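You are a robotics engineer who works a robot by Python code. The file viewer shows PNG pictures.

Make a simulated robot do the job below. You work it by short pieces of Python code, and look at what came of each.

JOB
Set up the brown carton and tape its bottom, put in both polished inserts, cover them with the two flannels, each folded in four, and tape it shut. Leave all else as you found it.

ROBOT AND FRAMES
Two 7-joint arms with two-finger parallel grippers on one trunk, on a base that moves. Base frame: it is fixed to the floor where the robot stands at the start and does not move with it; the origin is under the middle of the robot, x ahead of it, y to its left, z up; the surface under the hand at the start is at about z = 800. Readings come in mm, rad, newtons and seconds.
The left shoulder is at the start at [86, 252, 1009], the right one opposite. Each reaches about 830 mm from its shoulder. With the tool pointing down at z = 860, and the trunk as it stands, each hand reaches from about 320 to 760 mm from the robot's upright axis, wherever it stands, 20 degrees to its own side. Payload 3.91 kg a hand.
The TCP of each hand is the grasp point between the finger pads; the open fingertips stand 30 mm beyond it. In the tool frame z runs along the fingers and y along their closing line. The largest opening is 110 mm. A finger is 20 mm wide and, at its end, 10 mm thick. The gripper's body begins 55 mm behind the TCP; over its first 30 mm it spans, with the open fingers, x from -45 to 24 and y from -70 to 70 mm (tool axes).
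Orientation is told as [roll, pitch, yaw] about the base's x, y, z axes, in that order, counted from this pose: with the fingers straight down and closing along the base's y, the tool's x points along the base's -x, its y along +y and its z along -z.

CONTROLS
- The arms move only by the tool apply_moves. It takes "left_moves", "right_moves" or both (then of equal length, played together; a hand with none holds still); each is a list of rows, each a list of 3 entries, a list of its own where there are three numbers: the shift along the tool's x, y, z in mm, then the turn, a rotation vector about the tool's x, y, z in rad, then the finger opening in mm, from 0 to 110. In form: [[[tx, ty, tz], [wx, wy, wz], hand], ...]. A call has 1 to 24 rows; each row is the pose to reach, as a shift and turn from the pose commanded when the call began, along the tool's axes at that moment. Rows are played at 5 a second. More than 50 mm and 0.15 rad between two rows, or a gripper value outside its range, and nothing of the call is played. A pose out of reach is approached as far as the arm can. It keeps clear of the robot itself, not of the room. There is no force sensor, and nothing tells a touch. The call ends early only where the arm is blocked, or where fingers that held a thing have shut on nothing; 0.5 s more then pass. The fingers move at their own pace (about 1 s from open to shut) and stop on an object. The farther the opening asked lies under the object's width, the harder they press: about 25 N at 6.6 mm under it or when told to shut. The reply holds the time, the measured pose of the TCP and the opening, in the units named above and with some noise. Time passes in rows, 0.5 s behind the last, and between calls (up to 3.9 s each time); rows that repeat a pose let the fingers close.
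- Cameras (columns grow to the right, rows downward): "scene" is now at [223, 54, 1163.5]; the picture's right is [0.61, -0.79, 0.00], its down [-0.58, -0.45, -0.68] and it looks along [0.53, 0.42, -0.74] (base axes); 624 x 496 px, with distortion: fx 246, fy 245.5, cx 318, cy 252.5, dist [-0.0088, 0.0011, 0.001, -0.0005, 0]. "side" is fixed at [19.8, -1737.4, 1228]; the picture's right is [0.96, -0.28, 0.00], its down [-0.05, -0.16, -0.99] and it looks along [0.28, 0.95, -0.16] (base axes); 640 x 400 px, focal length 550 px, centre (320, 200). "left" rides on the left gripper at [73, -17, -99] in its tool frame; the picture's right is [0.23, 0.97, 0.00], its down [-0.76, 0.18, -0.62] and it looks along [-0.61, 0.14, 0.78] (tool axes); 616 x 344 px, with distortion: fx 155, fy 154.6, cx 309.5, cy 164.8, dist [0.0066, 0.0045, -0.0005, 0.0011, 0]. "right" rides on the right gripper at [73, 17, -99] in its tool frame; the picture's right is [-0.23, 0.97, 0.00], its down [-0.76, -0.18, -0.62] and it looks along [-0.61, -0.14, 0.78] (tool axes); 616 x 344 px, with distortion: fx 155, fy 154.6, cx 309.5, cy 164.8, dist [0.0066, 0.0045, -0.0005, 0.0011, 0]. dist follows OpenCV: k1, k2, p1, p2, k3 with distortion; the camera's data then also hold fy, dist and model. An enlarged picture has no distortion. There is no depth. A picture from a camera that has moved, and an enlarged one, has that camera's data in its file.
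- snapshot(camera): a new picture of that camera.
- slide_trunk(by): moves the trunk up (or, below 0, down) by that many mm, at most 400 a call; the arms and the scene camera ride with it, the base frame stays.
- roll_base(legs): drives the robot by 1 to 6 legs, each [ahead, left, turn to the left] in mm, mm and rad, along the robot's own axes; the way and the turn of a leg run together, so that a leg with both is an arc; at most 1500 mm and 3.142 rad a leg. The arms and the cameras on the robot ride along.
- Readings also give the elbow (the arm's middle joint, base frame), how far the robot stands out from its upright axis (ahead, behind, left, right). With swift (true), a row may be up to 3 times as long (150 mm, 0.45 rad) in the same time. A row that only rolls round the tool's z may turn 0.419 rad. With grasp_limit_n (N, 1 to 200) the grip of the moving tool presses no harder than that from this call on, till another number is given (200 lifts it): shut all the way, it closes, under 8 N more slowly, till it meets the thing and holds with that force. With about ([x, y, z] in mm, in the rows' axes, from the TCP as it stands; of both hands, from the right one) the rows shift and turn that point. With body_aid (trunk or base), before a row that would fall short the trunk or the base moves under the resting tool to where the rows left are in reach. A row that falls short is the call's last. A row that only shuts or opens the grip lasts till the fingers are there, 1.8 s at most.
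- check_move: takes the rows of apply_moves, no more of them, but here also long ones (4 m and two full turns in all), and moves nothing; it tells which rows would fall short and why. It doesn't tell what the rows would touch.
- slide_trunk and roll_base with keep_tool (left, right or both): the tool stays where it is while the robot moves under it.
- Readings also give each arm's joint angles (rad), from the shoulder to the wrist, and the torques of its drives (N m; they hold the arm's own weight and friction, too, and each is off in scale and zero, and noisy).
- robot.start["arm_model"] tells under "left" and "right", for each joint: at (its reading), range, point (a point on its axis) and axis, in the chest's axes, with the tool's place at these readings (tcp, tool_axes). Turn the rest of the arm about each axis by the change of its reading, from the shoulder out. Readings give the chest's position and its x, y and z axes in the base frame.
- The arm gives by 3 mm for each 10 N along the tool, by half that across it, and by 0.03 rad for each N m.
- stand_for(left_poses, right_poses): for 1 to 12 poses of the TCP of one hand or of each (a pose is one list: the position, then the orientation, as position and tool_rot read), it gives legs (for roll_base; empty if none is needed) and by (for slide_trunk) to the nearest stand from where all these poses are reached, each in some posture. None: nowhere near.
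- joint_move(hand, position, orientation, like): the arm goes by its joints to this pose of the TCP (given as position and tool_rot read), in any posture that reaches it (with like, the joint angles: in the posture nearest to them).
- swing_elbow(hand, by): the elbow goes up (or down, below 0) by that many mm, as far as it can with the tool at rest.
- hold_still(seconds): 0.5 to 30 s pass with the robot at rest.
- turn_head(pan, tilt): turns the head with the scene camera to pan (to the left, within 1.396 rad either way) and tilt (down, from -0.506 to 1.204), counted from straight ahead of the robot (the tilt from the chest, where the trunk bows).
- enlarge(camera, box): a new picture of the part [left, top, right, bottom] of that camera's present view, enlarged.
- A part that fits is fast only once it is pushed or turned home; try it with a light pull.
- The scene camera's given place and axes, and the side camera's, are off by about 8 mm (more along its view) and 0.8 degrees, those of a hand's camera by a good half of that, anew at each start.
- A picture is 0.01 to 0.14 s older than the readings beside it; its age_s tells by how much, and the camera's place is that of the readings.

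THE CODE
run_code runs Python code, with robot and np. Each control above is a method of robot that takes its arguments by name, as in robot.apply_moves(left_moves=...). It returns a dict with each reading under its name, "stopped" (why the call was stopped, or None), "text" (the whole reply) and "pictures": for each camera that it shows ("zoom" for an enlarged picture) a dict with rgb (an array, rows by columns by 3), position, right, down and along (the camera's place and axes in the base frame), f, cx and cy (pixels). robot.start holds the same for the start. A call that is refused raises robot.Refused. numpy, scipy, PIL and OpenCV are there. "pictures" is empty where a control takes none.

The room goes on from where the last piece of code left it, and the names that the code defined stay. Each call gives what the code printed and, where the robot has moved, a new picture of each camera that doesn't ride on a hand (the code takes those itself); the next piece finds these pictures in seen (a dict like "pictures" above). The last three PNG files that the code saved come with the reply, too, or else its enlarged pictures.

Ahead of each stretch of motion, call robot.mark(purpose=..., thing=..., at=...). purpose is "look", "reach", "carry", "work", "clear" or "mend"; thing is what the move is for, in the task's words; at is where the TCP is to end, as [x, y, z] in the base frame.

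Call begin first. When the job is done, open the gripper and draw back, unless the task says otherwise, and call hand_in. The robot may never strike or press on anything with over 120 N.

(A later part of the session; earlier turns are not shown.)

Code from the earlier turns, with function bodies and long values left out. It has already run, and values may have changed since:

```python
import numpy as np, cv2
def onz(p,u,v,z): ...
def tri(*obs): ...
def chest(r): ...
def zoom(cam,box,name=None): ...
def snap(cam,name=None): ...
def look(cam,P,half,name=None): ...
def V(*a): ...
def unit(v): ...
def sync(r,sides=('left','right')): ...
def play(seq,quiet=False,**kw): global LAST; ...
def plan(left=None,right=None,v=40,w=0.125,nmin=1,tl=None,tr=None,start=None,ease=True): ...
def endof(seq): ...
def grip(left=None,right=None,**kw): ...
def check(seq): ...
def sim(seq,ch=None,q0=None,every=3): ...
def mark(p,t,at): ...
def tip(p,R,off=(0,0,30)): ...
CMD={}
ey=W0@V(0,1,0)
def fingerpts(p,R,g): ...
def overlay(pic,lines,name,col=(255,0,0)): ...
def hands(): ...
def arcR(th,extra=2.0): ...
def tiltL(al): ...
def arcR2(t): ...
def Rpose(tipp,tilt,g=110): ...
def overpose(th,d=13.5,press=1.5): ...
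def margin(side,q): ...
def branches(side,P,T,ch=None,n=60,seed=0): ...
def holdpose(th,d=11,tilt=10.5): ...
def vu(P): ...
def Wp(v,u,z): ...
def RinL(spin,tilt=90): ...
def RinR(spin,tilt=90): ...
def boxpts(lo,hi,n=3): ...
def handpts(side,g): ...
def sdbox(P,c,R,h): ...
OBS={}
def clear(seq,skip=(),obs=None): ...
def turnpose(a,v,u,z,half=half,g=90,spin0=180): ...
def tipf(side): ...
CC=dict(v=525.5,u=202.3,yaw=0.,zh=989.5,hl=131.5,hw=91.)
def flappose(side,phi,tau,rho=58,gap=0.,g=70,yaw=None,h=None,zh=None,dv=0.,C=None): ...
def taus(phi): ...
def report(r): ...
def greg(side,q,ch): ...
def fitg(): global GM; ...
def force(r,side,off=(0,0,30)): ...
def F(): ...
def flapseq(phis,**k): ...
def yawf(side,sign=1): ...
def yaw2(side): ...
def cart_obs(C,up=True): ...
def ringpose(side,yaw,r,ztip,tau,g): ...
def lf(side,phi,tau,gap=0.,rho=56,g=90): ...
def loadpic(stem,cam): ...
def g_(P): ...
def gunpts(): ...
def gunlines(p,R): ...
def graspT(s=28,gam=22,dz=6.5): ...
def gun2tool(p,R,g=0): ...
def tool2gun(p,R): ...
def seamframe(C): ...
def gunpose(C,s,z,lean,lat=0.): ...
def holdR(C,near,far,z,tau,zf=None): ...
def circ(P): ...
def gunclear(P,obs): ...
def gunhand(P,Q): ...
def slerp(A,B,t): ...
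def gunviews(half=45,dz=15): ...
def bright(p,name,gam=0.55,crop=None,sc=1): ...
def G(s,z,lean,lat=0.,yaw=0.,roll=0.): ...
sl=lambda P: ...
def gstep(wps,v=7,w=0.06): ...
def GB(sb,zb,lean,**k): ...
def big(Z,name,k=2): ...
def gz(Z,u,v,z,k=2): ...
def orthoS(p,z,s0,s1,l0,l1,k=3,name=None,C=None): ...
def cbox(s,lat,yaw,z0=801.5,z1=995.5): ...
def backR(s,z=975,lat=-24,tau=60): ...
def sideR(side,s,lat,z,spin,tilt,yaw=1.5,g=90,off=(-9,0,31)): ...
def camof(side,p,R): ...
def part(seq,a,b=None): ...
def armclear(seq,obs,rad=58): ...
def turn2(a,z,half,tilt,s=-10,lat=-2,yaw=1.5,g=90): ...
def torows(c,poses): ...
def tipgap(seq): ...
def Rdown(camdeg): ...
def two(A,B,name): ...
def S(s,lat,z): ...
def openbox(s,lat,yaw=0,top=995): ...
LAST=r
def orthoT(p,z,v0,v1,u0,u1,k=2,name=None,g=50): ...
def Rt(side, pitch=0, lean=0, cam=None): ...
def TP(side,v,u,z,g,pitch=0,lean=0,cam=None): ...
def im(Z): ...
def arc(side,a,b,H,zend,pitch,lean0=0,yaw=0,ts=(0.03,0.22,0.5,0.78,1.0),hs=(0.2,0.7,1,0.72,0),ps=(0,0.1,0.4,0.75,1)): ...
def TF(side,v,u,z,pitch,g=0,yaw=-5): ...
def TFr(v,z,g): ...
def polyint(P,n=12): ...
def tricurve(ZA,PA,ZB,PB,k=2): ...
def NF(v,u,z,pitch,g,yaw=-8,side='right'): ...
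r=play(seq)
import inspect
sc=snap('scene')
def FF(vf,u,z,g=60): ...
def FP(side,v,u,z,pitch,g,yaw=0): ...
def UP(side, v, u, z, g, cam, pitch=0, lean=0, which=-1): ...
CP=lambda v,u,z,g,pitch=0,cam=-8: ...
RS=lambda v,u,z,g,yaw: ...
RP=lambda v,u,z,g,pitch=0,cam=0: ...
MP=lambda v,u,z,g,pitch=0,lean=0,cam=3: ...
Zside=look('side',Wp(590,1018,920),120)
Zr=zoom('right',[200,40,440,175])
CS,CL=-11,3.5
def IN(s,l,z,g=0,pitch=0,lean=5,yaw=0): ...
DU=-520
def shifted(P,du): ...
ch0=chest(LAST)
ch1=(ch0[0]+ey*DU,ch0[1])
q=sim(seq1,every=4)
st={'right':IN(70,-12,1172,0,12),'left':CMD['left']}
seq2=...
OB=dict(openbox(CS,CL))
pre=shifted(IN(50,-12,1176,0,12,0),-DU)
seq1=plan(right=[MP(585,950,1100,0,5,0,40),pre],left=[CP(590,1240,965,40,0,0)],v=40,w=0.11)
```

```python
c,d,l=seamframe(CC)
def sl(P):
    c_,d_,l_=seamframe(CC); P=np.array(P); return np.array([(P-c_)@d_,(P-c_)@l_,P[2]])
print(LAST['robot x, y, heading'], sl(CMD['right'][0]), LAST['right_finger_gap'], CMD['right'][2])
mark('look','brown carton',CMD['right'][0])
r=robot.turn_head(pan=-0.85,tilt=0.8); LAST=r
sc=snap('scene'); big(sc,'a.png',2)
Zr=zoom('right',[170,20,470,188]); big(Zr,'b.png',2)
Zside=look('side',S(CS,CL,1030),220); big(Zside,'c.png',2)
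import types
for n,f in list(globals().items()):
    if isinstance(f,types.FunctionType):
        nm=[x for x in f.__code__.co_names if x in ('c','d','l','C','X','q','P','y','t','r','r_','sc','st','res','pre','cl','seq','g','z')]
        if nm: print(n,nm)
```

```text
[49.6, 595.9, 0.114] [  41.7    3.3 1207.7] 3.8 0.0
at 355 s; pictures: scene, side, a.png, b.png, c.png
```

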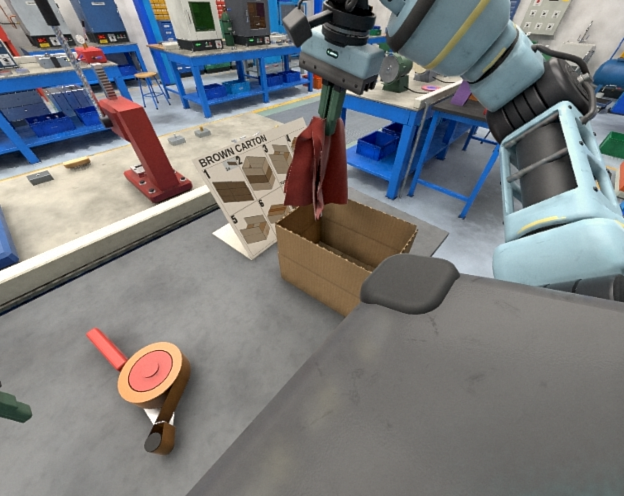

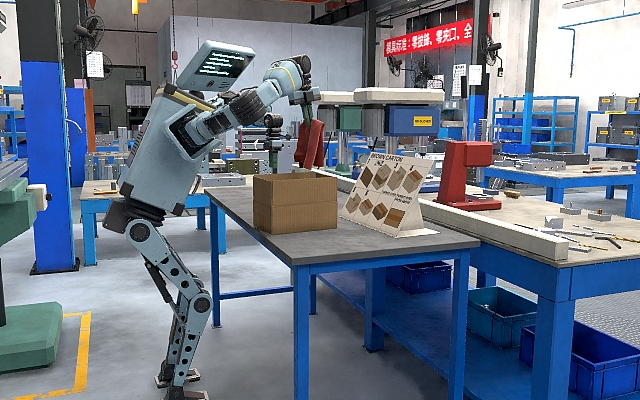

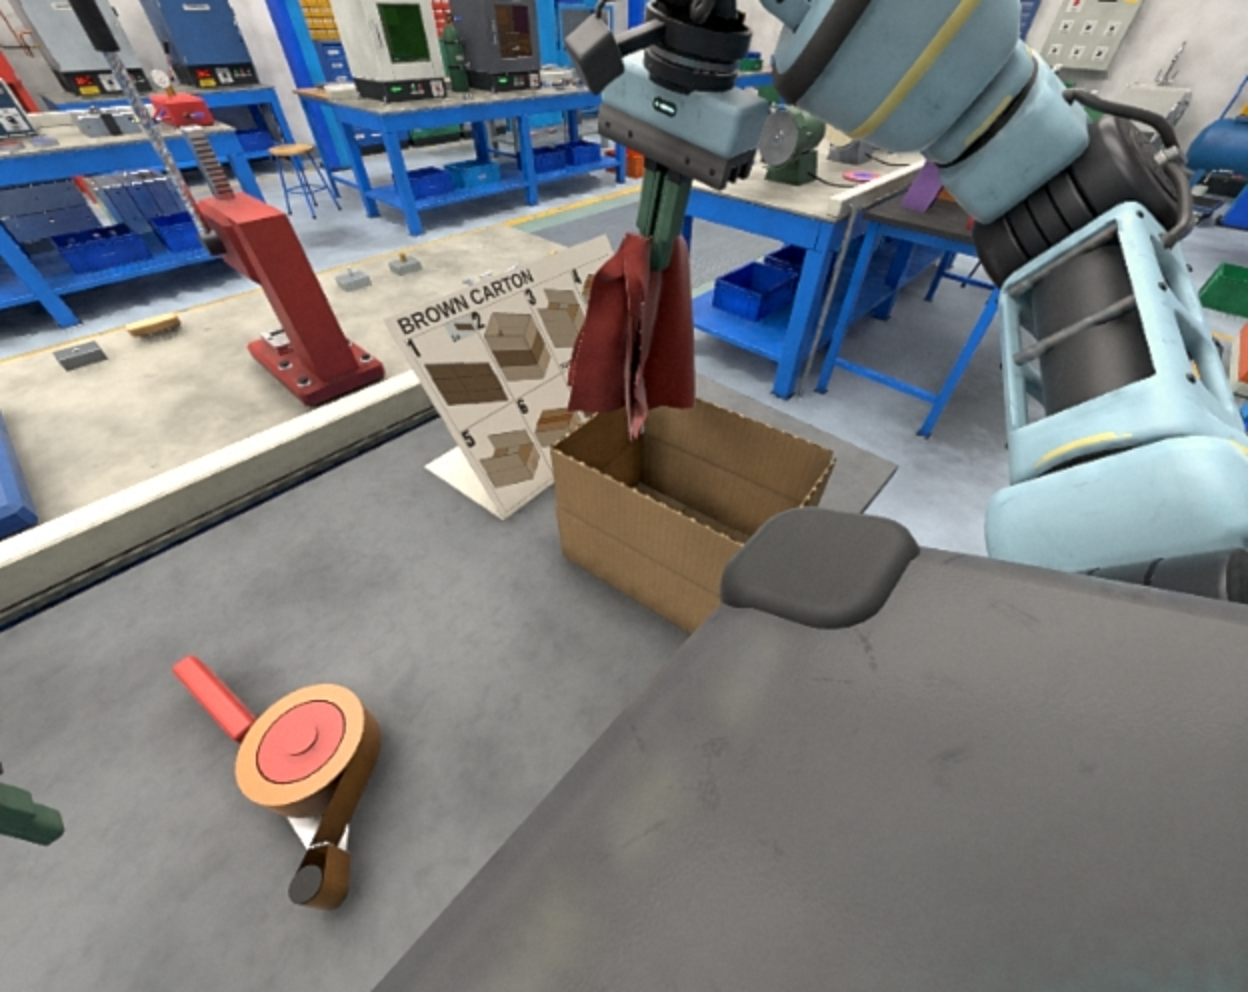

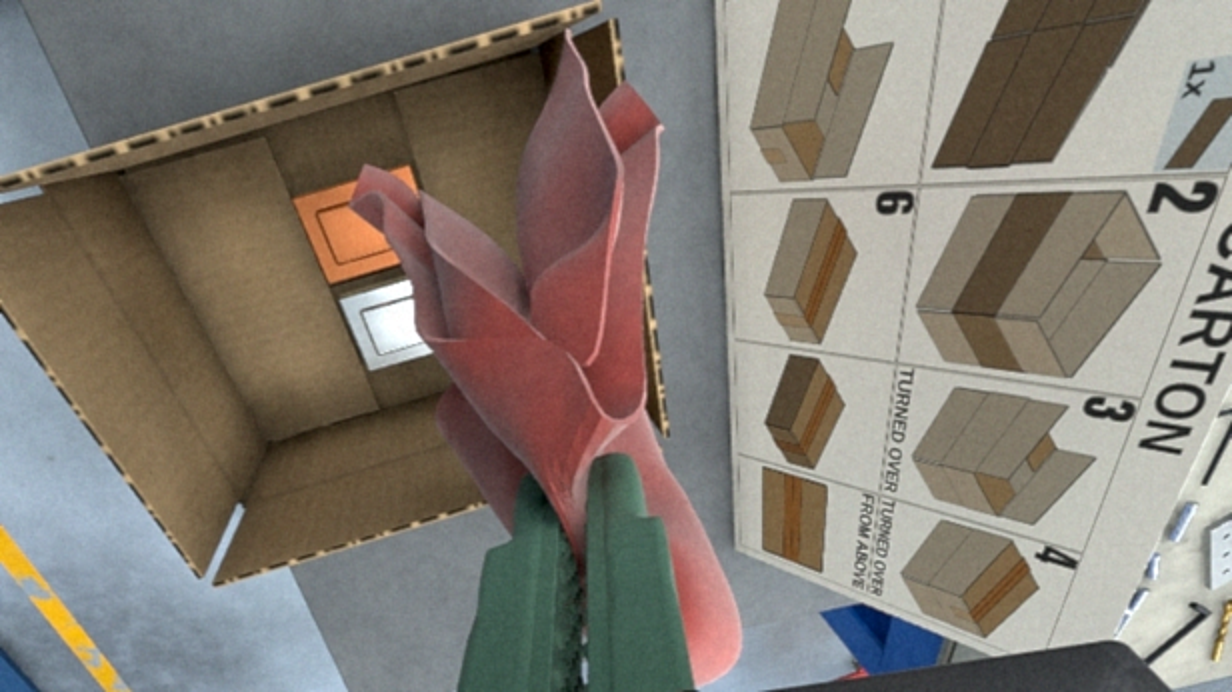

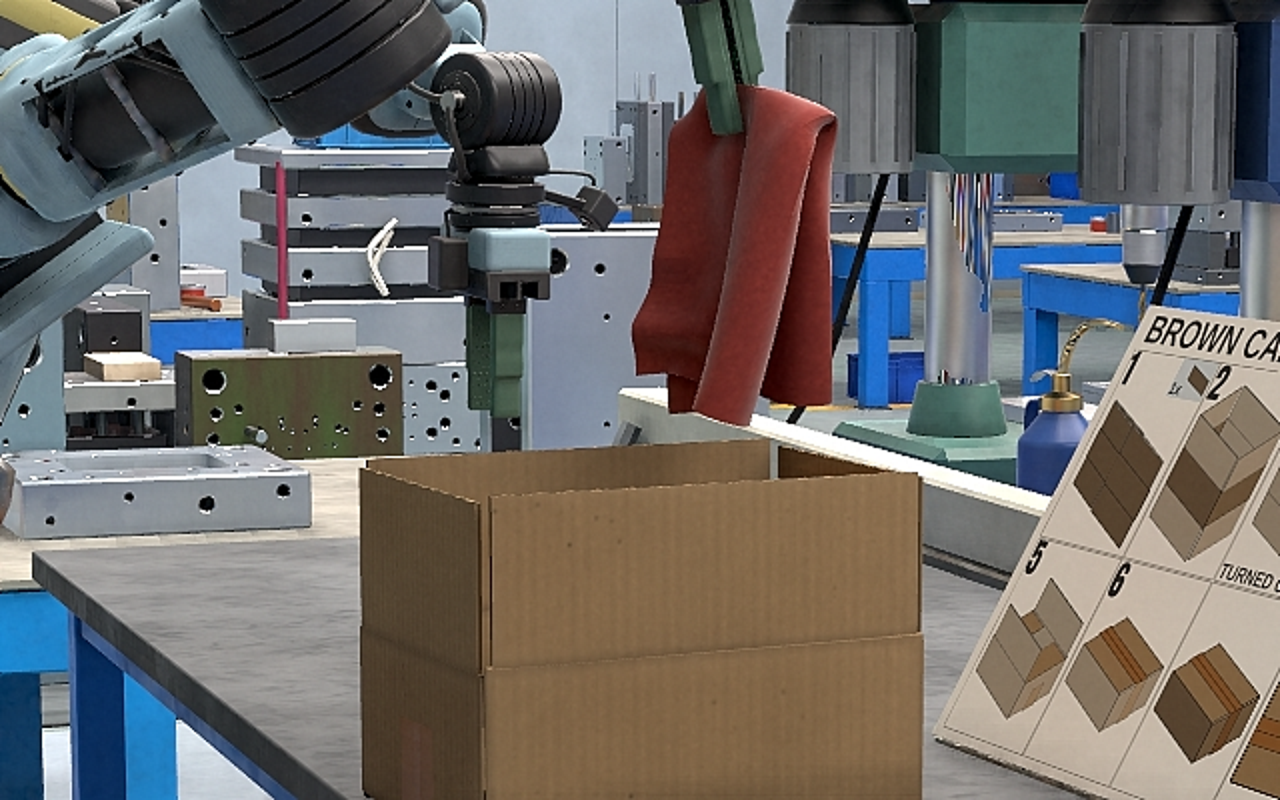

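```python
def T2(*o):
    X,res=tri(*[(Z,u/2,v/2) for Z,u,v in o]); return np.round(sl(X)-V(CS,CL,0)),res
print('tips',np.round(sl(CMD['right'][0]+CMD['right'][1][:,2]*32.5)-V(CS,CL,0)))
print('near inner',T2((Zr,367,165),(Zside,672,412)))
print('near outer',T2((Zr,352,205),(Zside,637,372)))
print('far inner',T2((Zr,569,31),(Zside,800,404)),T2((Zr,569,31),(Zside,832,403)))
print('near tube',T2((Zr,440,400),(Zside,700,410)))
for nm,px in dict(nl=(0,182),fl=(600,8),nr=(215,582),nr2=(203,577),fr=(667,435),fl2=(613,20)).items(): print(nm,np.round(sl(onz(Zr,px[0]/2,px[1]/2,995))-V(CS,CL,0)))
for px in [(292,198),(412,166),(368,370),(330,284)]: print('ins',np.round(sl(onz(Zr,px[0]/2,px[1]/2,820))-V(CS,CL,0)))
Zs=look('scene',S(CS+50,CL,1080),130); big(Zs,'a.png',2)
```

```text
tips [  59.   -1. 1176.]
near inner (array([  36.,   61., 1018.]), [9.1, 9.1])
near outer (array([  21.,   56., 1041.]), [0.9, 0.9])
far inner (array([ 122.,   79., 1014.]), [14.2, 14.2]) (array([ 131.,   75., 1013.]), [23.5, 23.5])
near tube (array([  24.,  -21., 1026.]), [0.1, 0.1])
nl [-101.   89.  995.]
fl [126.  90. 995.]
nr [-125.  -91.  995.]
nr2 [-129.  -86.  995.]
fr [129. -84. 995.]
fl2 [130.  86. 995.]
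ins [-38.  52. 820.]
ins [ 38.  51. 820.]
ins [-36. -57. 820.]
ins [-37.   2. 820.]
at 355 s; pictures: a.png
```

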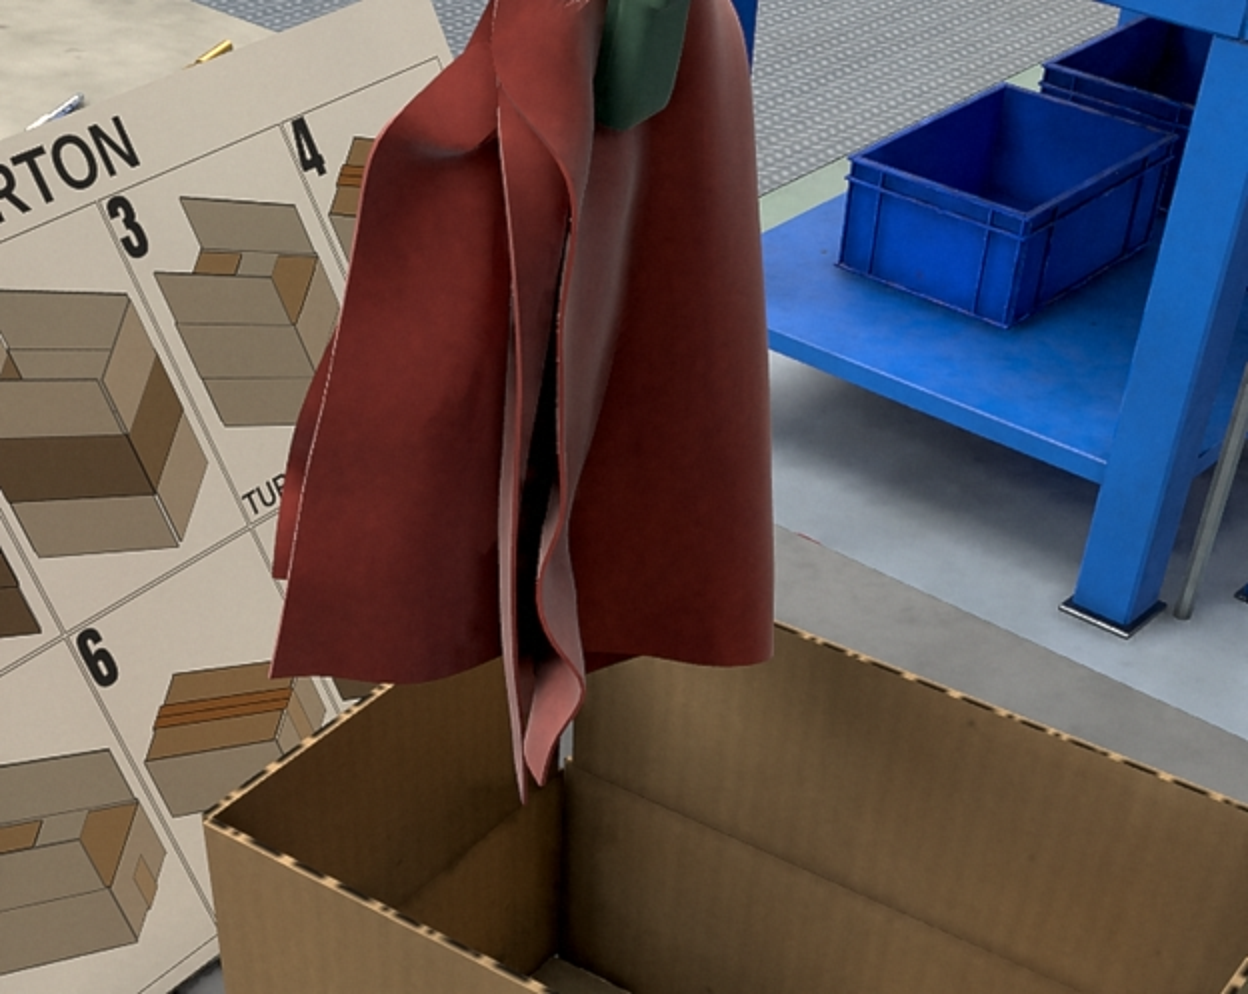

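```python
print('near inner',T2((Zr,367,165),(Zs,523,803)))
print('near outer',T2((Zr,352,205),(Zs,541,784)))
print('far inner',T2((Zr,569,31),(Zs,272,677)))
print('far outer',T2((Zr,627,83),(Zs,275,577)))
print('near tube',T2((Zr,440,400),(Zs,772,655)))
print('center pt',T2((Zr,735,660),(Zside,836,118)))
```

```text
near inner (array([  30.,   67., 1032.]), [2.6, 2.6])
near outer (array([  24.,   61., 1037.]), [6.8, 6.8])
far inner (array([ 102.,   85., 1050.]), [0.2, 0.2])
far outer (array([ 113.,   69., 1068.]), [0.1, 0.1])
near tube (array([  20.,  -23., 1030.]), [5.6, 5.6])
center pt (array([  90.,  -56., 1186.]), [0.8, 0.8])
at 355 s; pictures: none, as the robot has not moved
```

```python
mark('carry','pink flannel',IN(104,-15,960,0,14,0)[0])
seq=plan(right=[IN(52,-15,1150,0,12,0),IN(56,-15,1090,0,12,0),IN(95,-15,1010,0,14,0),IN(104,-15,962,0,14,0)],v=28)
clear(seq,obs=OB); armclear(seq,OB); check(seq)
play(seq); F()
Zr=zoom('right',[130,0,490,202]); big(Zr,'b.png',2)
Zs=look('scene',S(CS+30,CL,940),130); big(Zs,'a.png',2)
```

```text
right {'wf/f': (15, 9)}
right arm {}
right 10 every row is in reach
rows 10
left at [513.9 808.3 997.3] gap 40.5 dev [-0.5  1.  -0.2] rotdev [-2.  -0.2 -0. ] q [2.47, 0.56, -2.09, 1.82, -1.24, 1.25, 1.11]
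right at [579.6 231.2 993.6] gap 3.8 dev [-0.1  1.   0.1] rotdev [ 0.1  4.2 -4. ] q [2.23, 1.31, -1.77, 1.9, -1.65, 1.37, -1.06]
F ('left', array([ 0.3, -0.3,  0.1])) ('right', array([-1. , -0.5,  2.3]))
at 357 s; pictures: scene, side, b.png, a.png
```

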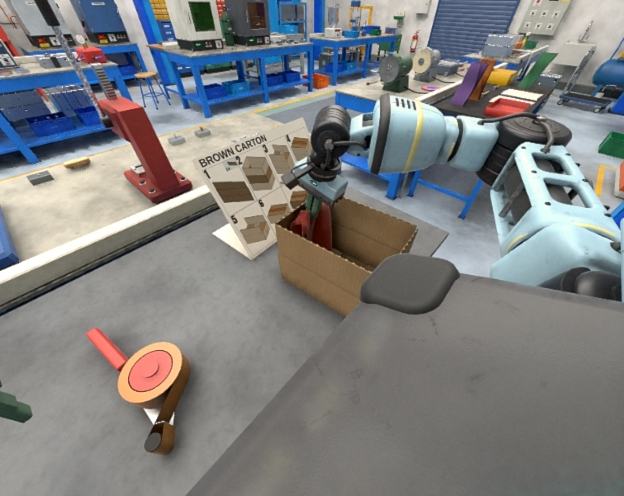

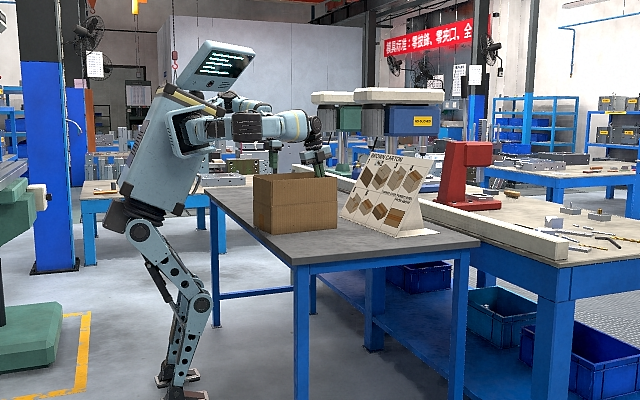

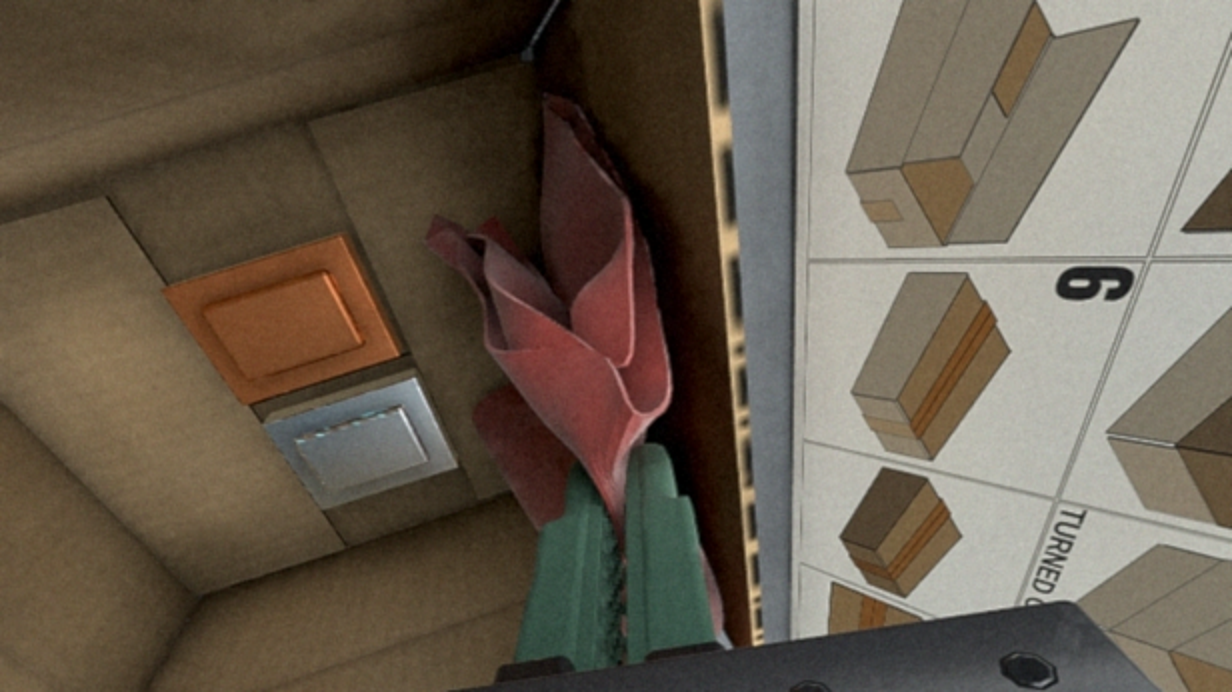

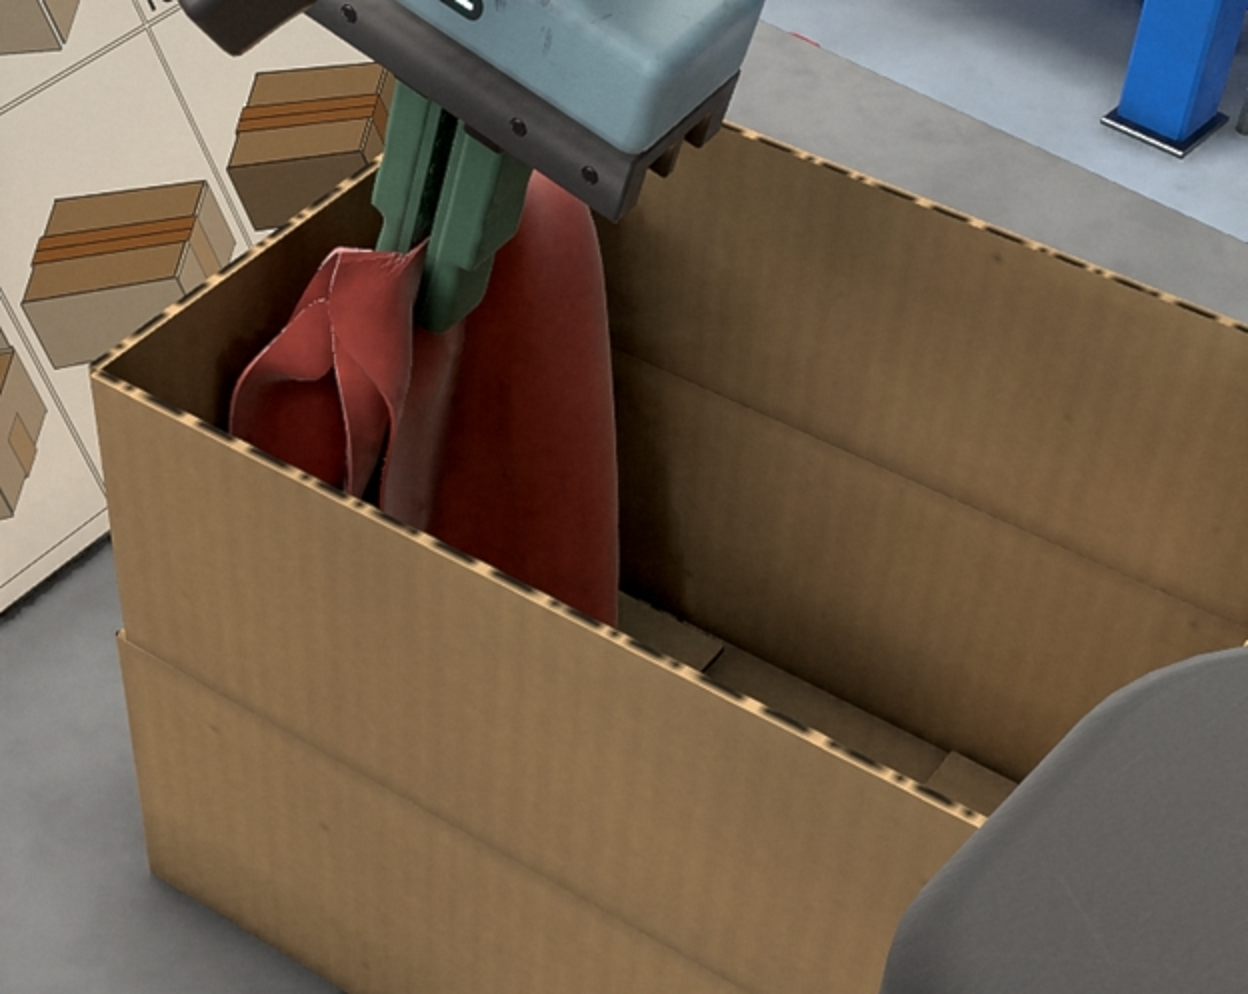

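```python
for px in [(435,215),(475,415),(497,218),(547,95)]: print(px,np.round(sl(onz(Zr,px[0]/2,px[1]/2,815))-V(CS,CL,0)))
mark('carry','pink flannel',IN(-40,-13,903,0,2,3)[0])
seq=plan(right=[IN(85,-15,954,0,14,0),IN(45,-15,948,0,14,0),IN(0,-14,932,0,12,1),IN(-38,-13,903,0,3,3)],v=20)
clear(seq,obs=OB); armclear(seq,OB); check(seq)
play(seq); F()
Zr=zoom('right',[150,0,510,202]); big(Zr,'b.png',2)
Zs=look('scene',S(CS+30,CL,940),130); big(Zs,'a.png',2)
```

```text
(435, 215) [ 74.  48. 815.]
(475, 415) [ 57. -37. 815.]
(497, 218) [ 99.  41. 815.]
(547, 95) [132.  74. 815.]
right {'wf/f': (25, 0), 'wr/body': (26, 8), 'wn/body': (15, 8), 'wl/cam': (33, 8)}
right arm {'wr': (39, 8)}
right 9 every row is in reach
rows 9
left at [514.  808.4 997.2] gap 40.5 dev [-0.4  1.1 -0.3] rotdev [-2.  -0.2 -0. ] q [2.47, 0.56, -2.09, 1.82, -1.24, 1.25, 1.11]
right at [446.1 204.  935.6] gap 3.8 dev [-0.4  1.3  0.2] rotdev [ 1.6 -1.2 -3. ] q [2.11, 1.63, -1.78, 2.2, -1.62, 1.42, -1.09]
F ('left', array([ 0.4, -0.2, -0.3])) ('right', array([-0.5, -0.9,  4.2]))
at 360 s; pictures: scene, side, b.png, a.png
```

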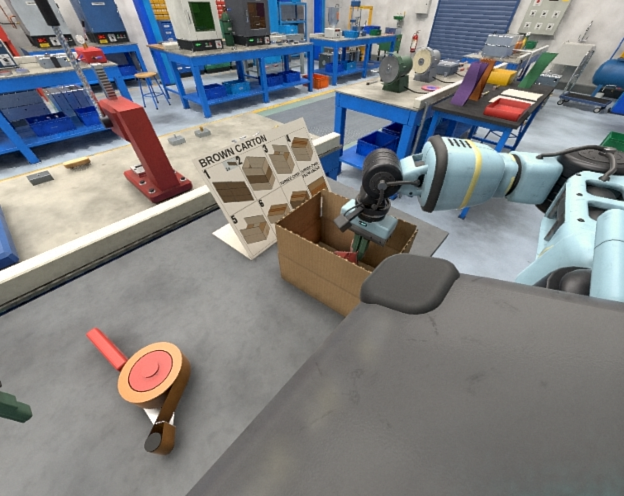

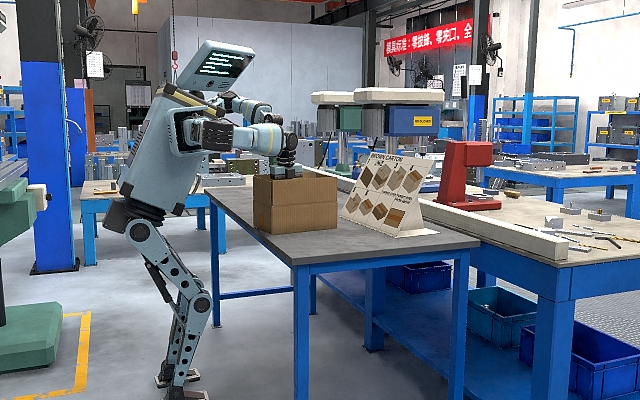

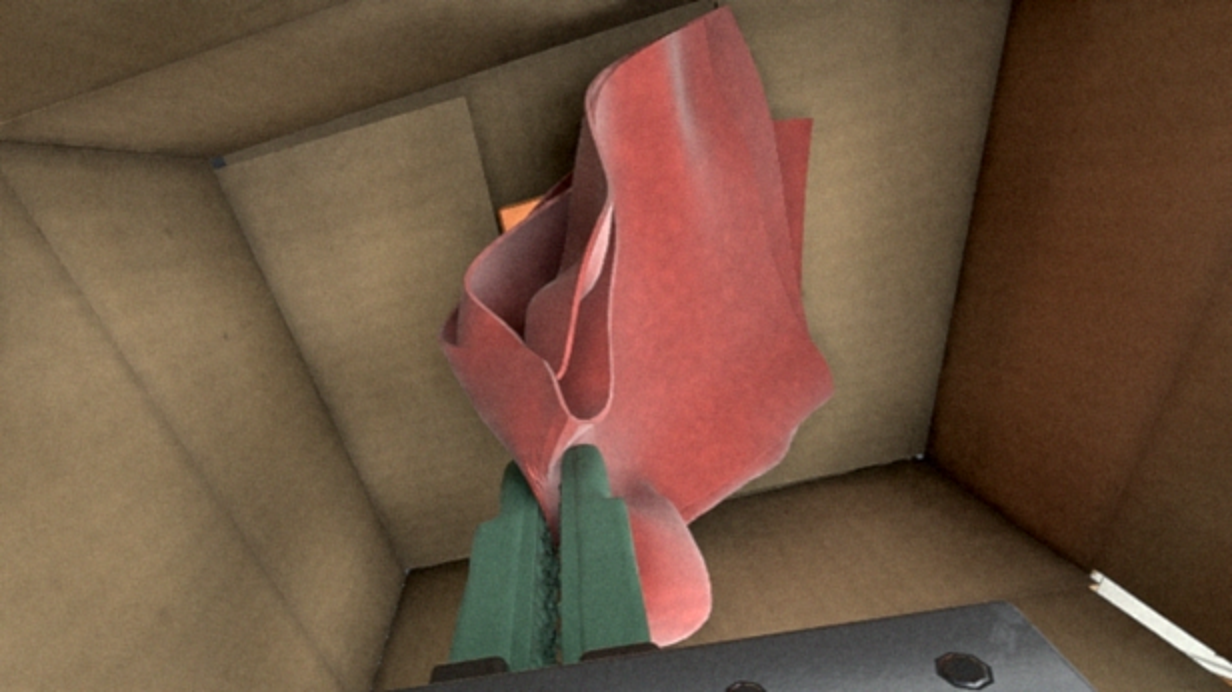

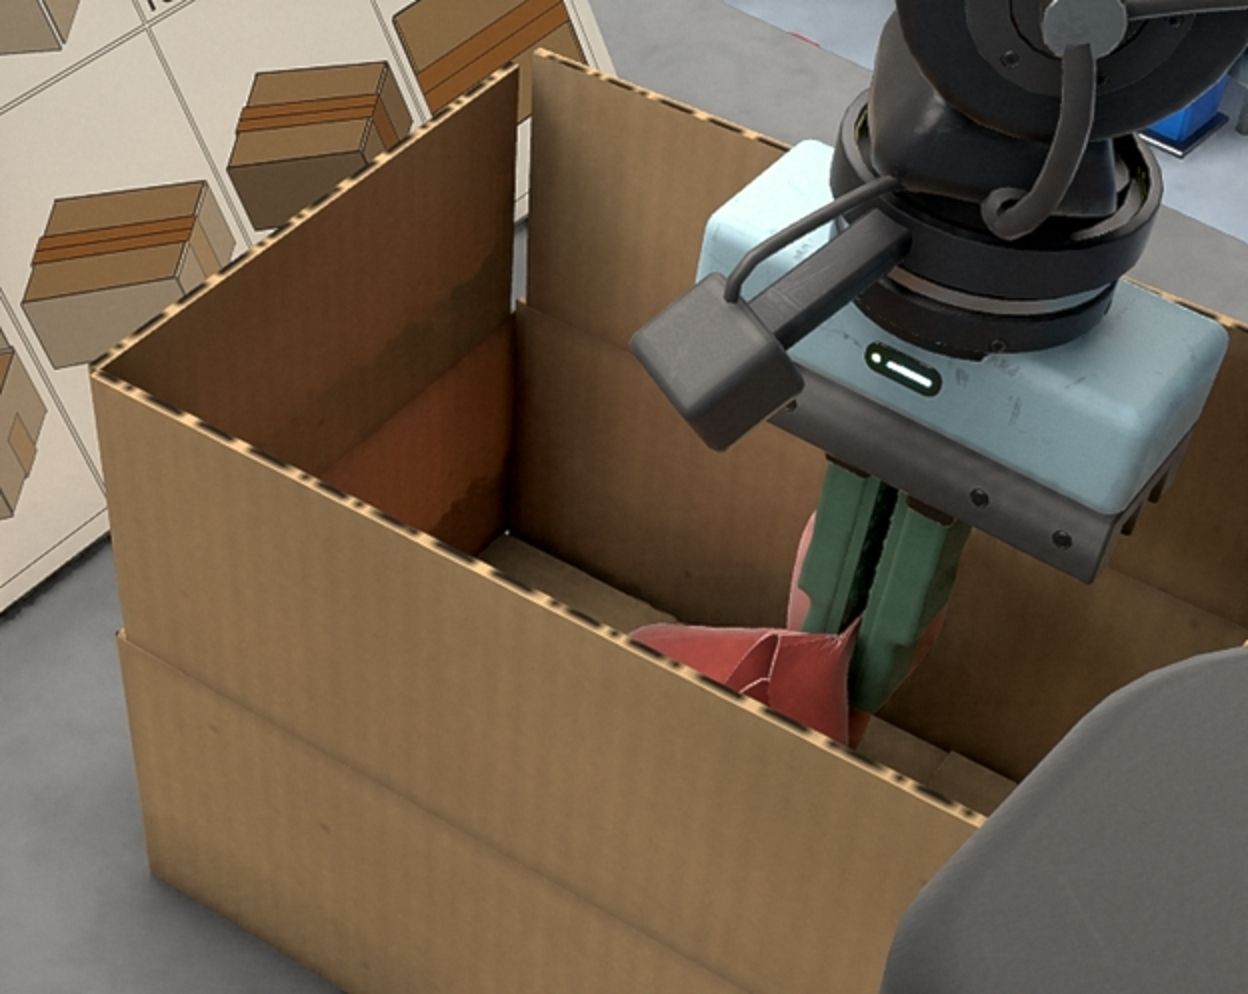

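```python
for px in [(728,8),(811,119),(833,390)]: print(px,np.round(sl(onz(Zr,px[0]/2,px[1]/2,820))-V(CS,CL,0)))
mark('carry','pink flannel',IN(-74,-10,846,0,-15,9)[0])
seq=plan(right=[IN(-56,-12,878,0,-6,6),IN(-74,-10,846,0,-15,9)],v=16)
clear(seq,obs=OB); armclear(seq,OB); check(seq)
```

```text
(728, 8) [ 40.  82. 820.]
(811, 119) [ 65.  51. 820.]
(833, 390) [ 78. -41. 820.]
right {'wr/body': (8, 5), 'wn/body': (7, 5), 'wl/cam': (5, 3), 'wr/wrist': (4, 5)}
right arm {'wr': (-8, 5), 'wn': (33, 5)}
right 6 every row is in reach
at 360 s; pictures: scene, side
```

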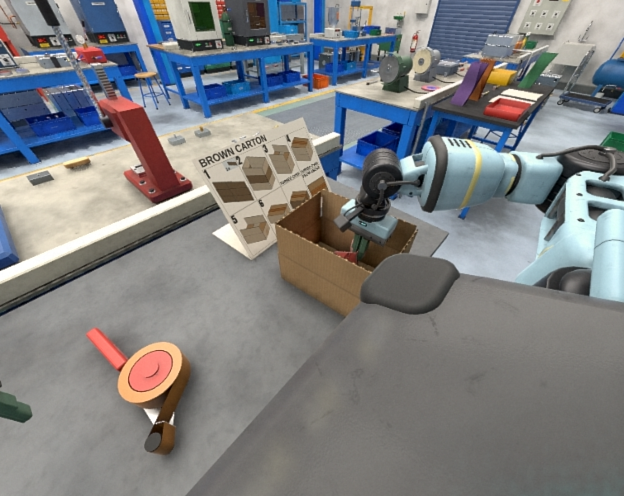

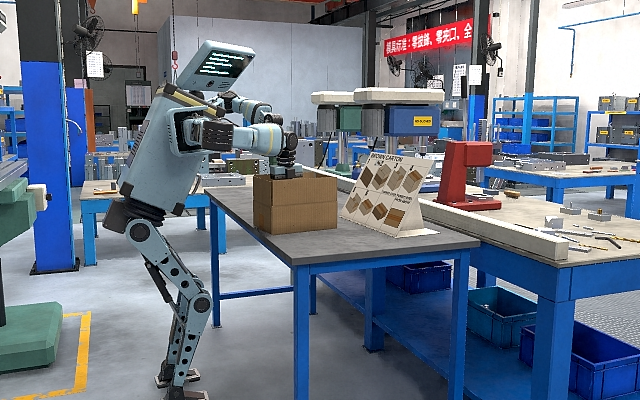

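```python
mark('carry','pink flannel',IN(-68,-11,850,0,-13,7.5)[0])
seq=plan(right=[IN(-52,-12,878,0,-5,6),IN(-68,-11,850,0,-13,7.5)],v=16)
clear(seq,obs=OB); armclear(seq,OB,rad=50)
play(seq); F()
Zr=zoom('right',[150,0,550,224]); big(Zr,'b.png',2)
Zs=look('scene',S(CS,CL,960),130); big(Zs,'a.png',2)
```

```text
right {'wr/body': (11, 4), 'wn/body': (10, 4), 'wl/cam': (4, 2), 'wr/wrist': (9, 4)}
right arm {'wr': (4, 4)}
rows 5
left at [514.1 808.4 997.2] gap 40.5 dev [-0.3  1.1 -0.3] rotdev [-2.  -0.2 -0. ] q [2.47, 0.56, -2.09, 1.82, -1.24, 1.25, 1.11]
right at [425.8 198.3 882. ] gap 3.8 dev [-0.1  1.2  0.6] rotdev [-4.4 -0.4 -0.4] q [1.99, 1.52, -1.84, 2.02, -1.48, 1.45, -1.2]
F ('left', array([ 0.4, -0.4,  0. ])) ('right', array([ 0.1, -0.9,  1.1]))
at 361 s; pictures: scene, side, b.png, a.png
```

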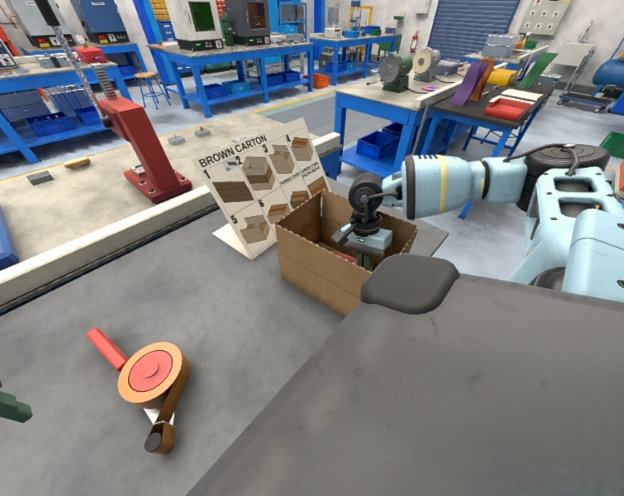

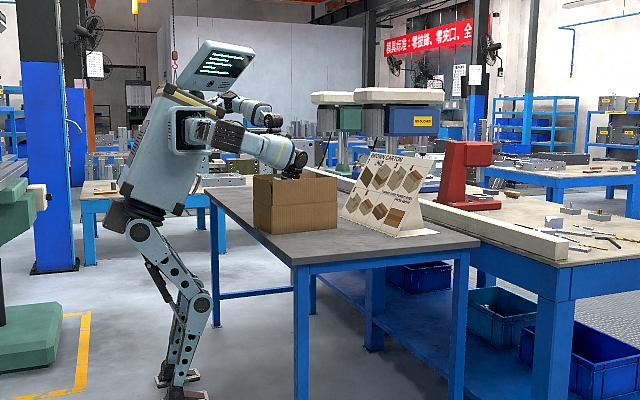

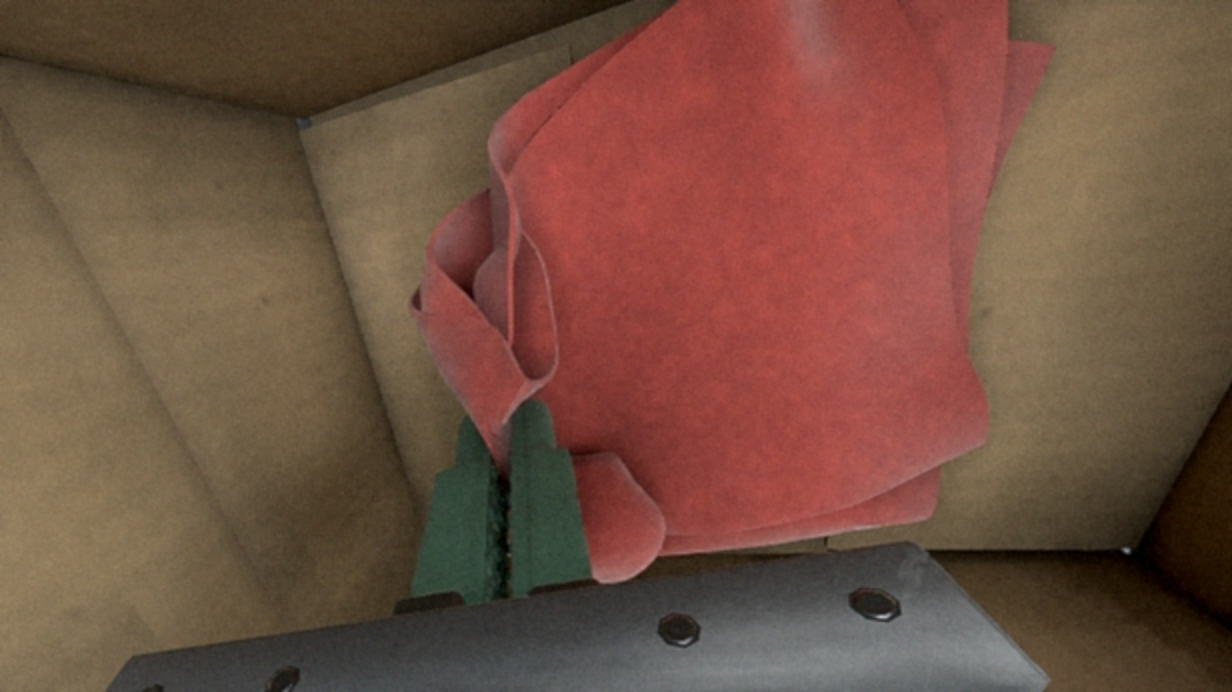

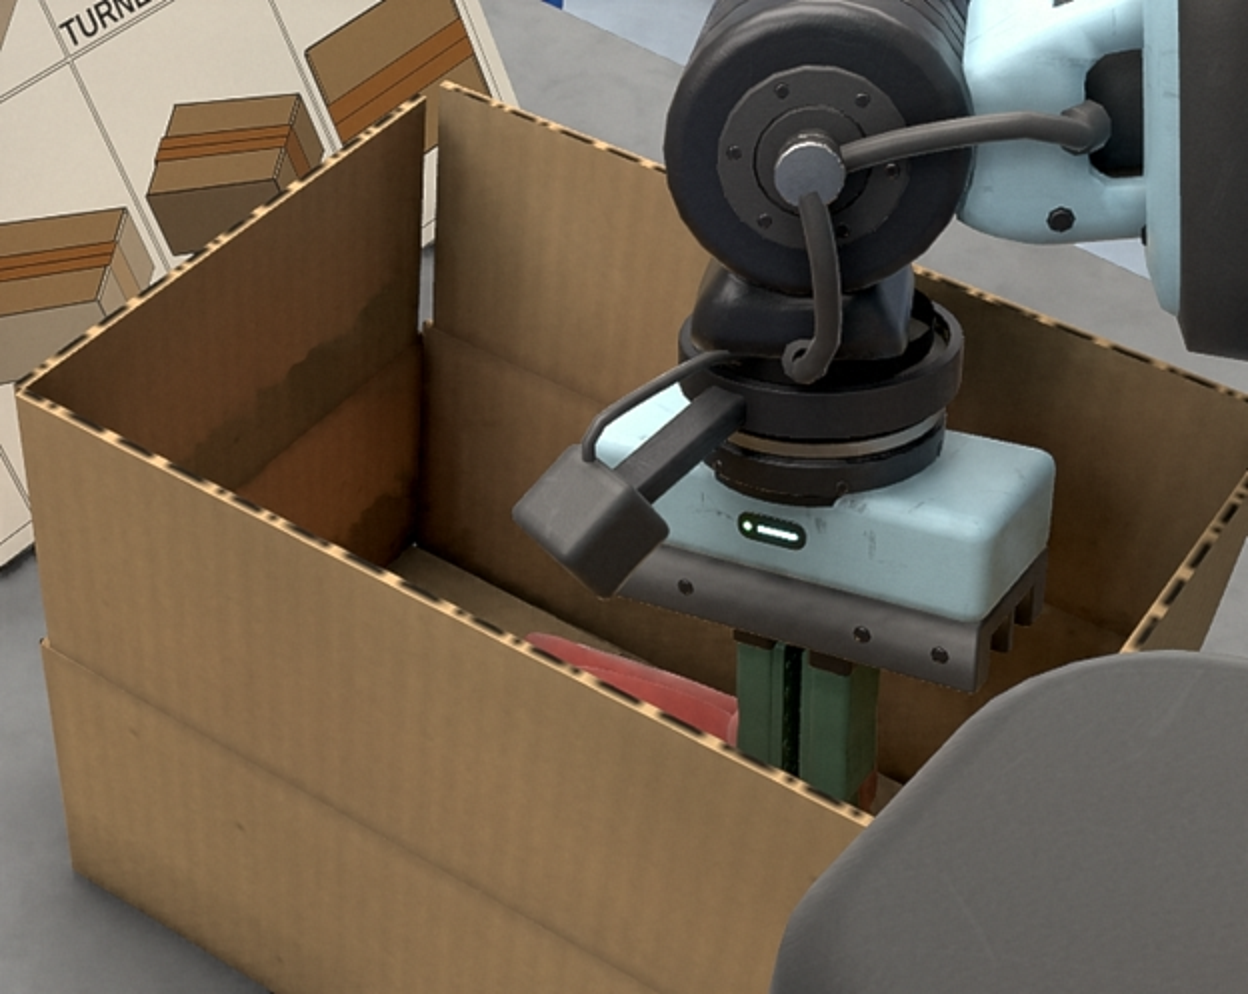

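```python
mark('clear','pink flannel',IN(-60,-11,880,50,-9,6)[0])
play({'right':[IN(-68,-11,850,g,-13,7.5) for g in (18,36,50)]})
Zr=zoom('right',[150,0,550,224]); big(Zr,'b.png',2)
```

```text
rows 3
left at [514.  808.4 997.1] gap 40.5 dev [-0.4  1.1 -0.4] rotdev [-2.  -0.2 -0. ] q [2.47, 0.56, -2.09, 1.82, -1.24, 1.25, 1.11]
right at [425.7 198.2 881.9] gap 49.8 dev [-0.2  1.1  0.5] rotdev [-4.4 -0.4 -0.4] q [1.99, 1.52, -1.84, 2.02, -1.48, 1.45, -1.2]
at 362 s; pictures: scene, side, b.png
```

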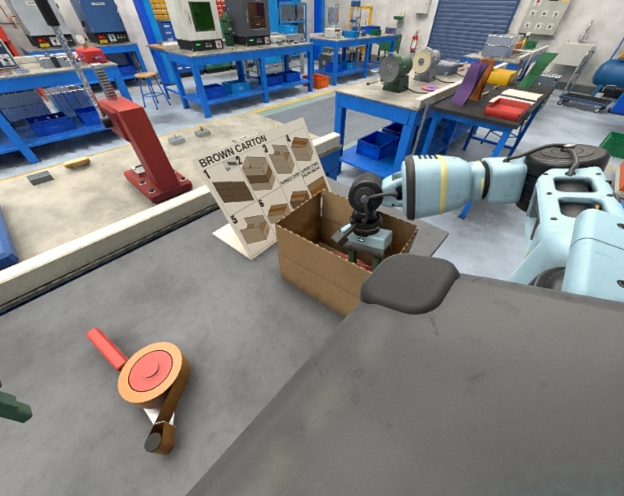

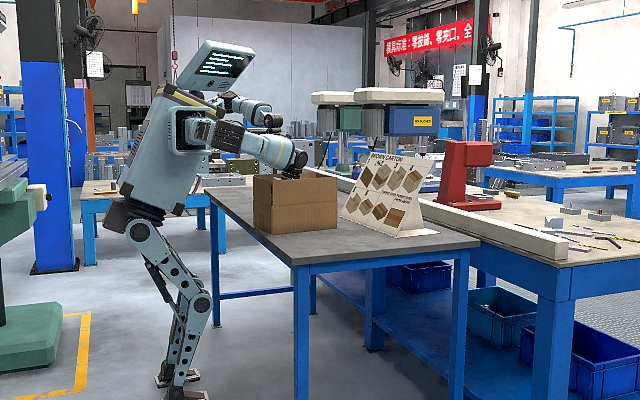

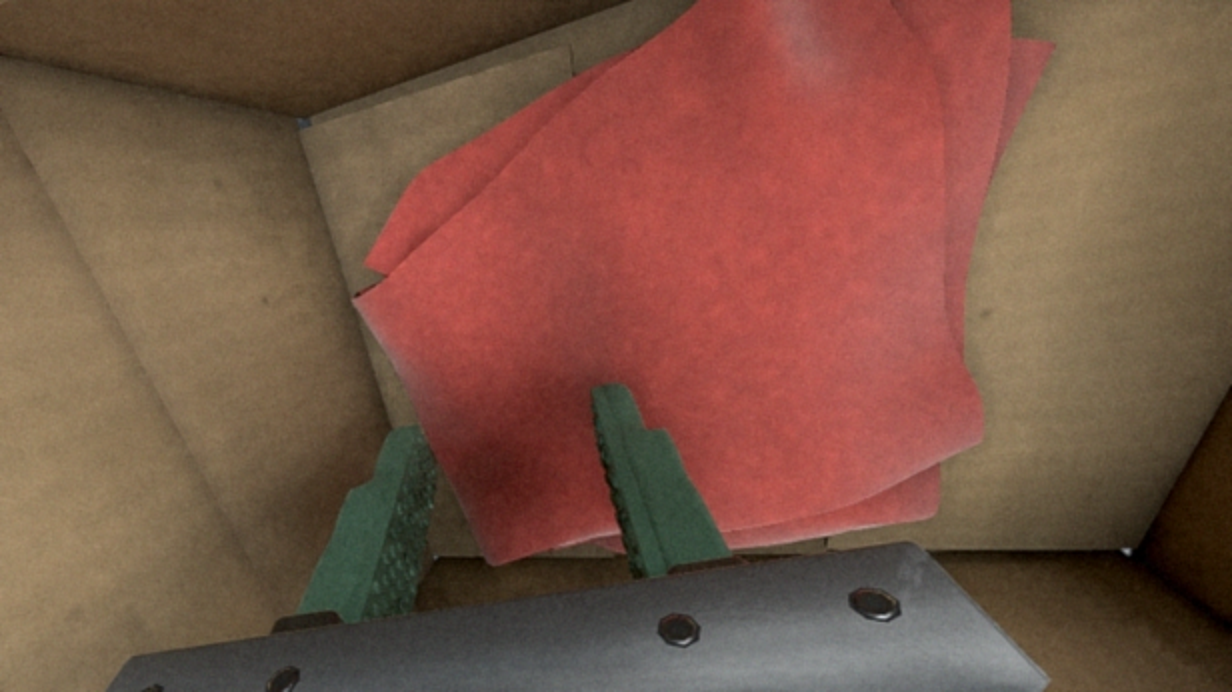

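```python
mark('clear','pink flannel',IN(0,-5,1030,50,8,0)[0])
seq=plan(right=[IN(-58,-12,880,50,-9,7),IN(-35,-12,940,50,0,3),IN(0,-20,1030,50,8,0)],v=36)
clear(seq,obs=OB); armclear(seq,OB,rad=50)
play(seq)
Zr=look('right',S(CS,CL,830),105); big(Zr,'b.png',2)
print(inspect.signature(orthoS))
orthoS(Zr,828,CS-135,CS+135,CL-95,CL+95,name='a.png') if 'name' in str(inspect.signature(orthoS)) else orthoS(Zr,828,CS-135,CS+135,CL-95,CL+95).save('a.png')
```

```text
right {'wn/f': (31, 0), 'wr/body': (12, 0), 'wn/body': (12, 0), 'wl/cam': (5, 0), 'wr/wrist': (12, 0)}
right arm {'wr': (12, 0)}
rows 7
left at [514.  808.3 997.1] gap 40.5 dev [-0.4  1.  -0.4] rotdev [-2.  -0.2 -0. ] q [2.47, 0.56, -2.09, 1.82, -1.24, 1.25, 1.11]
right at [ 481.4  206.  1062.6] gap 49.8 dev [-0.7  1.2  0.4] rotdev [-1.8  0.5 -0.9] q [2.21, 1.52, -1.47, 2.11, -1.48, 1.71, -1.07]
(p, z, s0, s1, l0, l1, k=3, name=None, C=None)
at 364 s; pictures: scene, side, b.png, a.png
```

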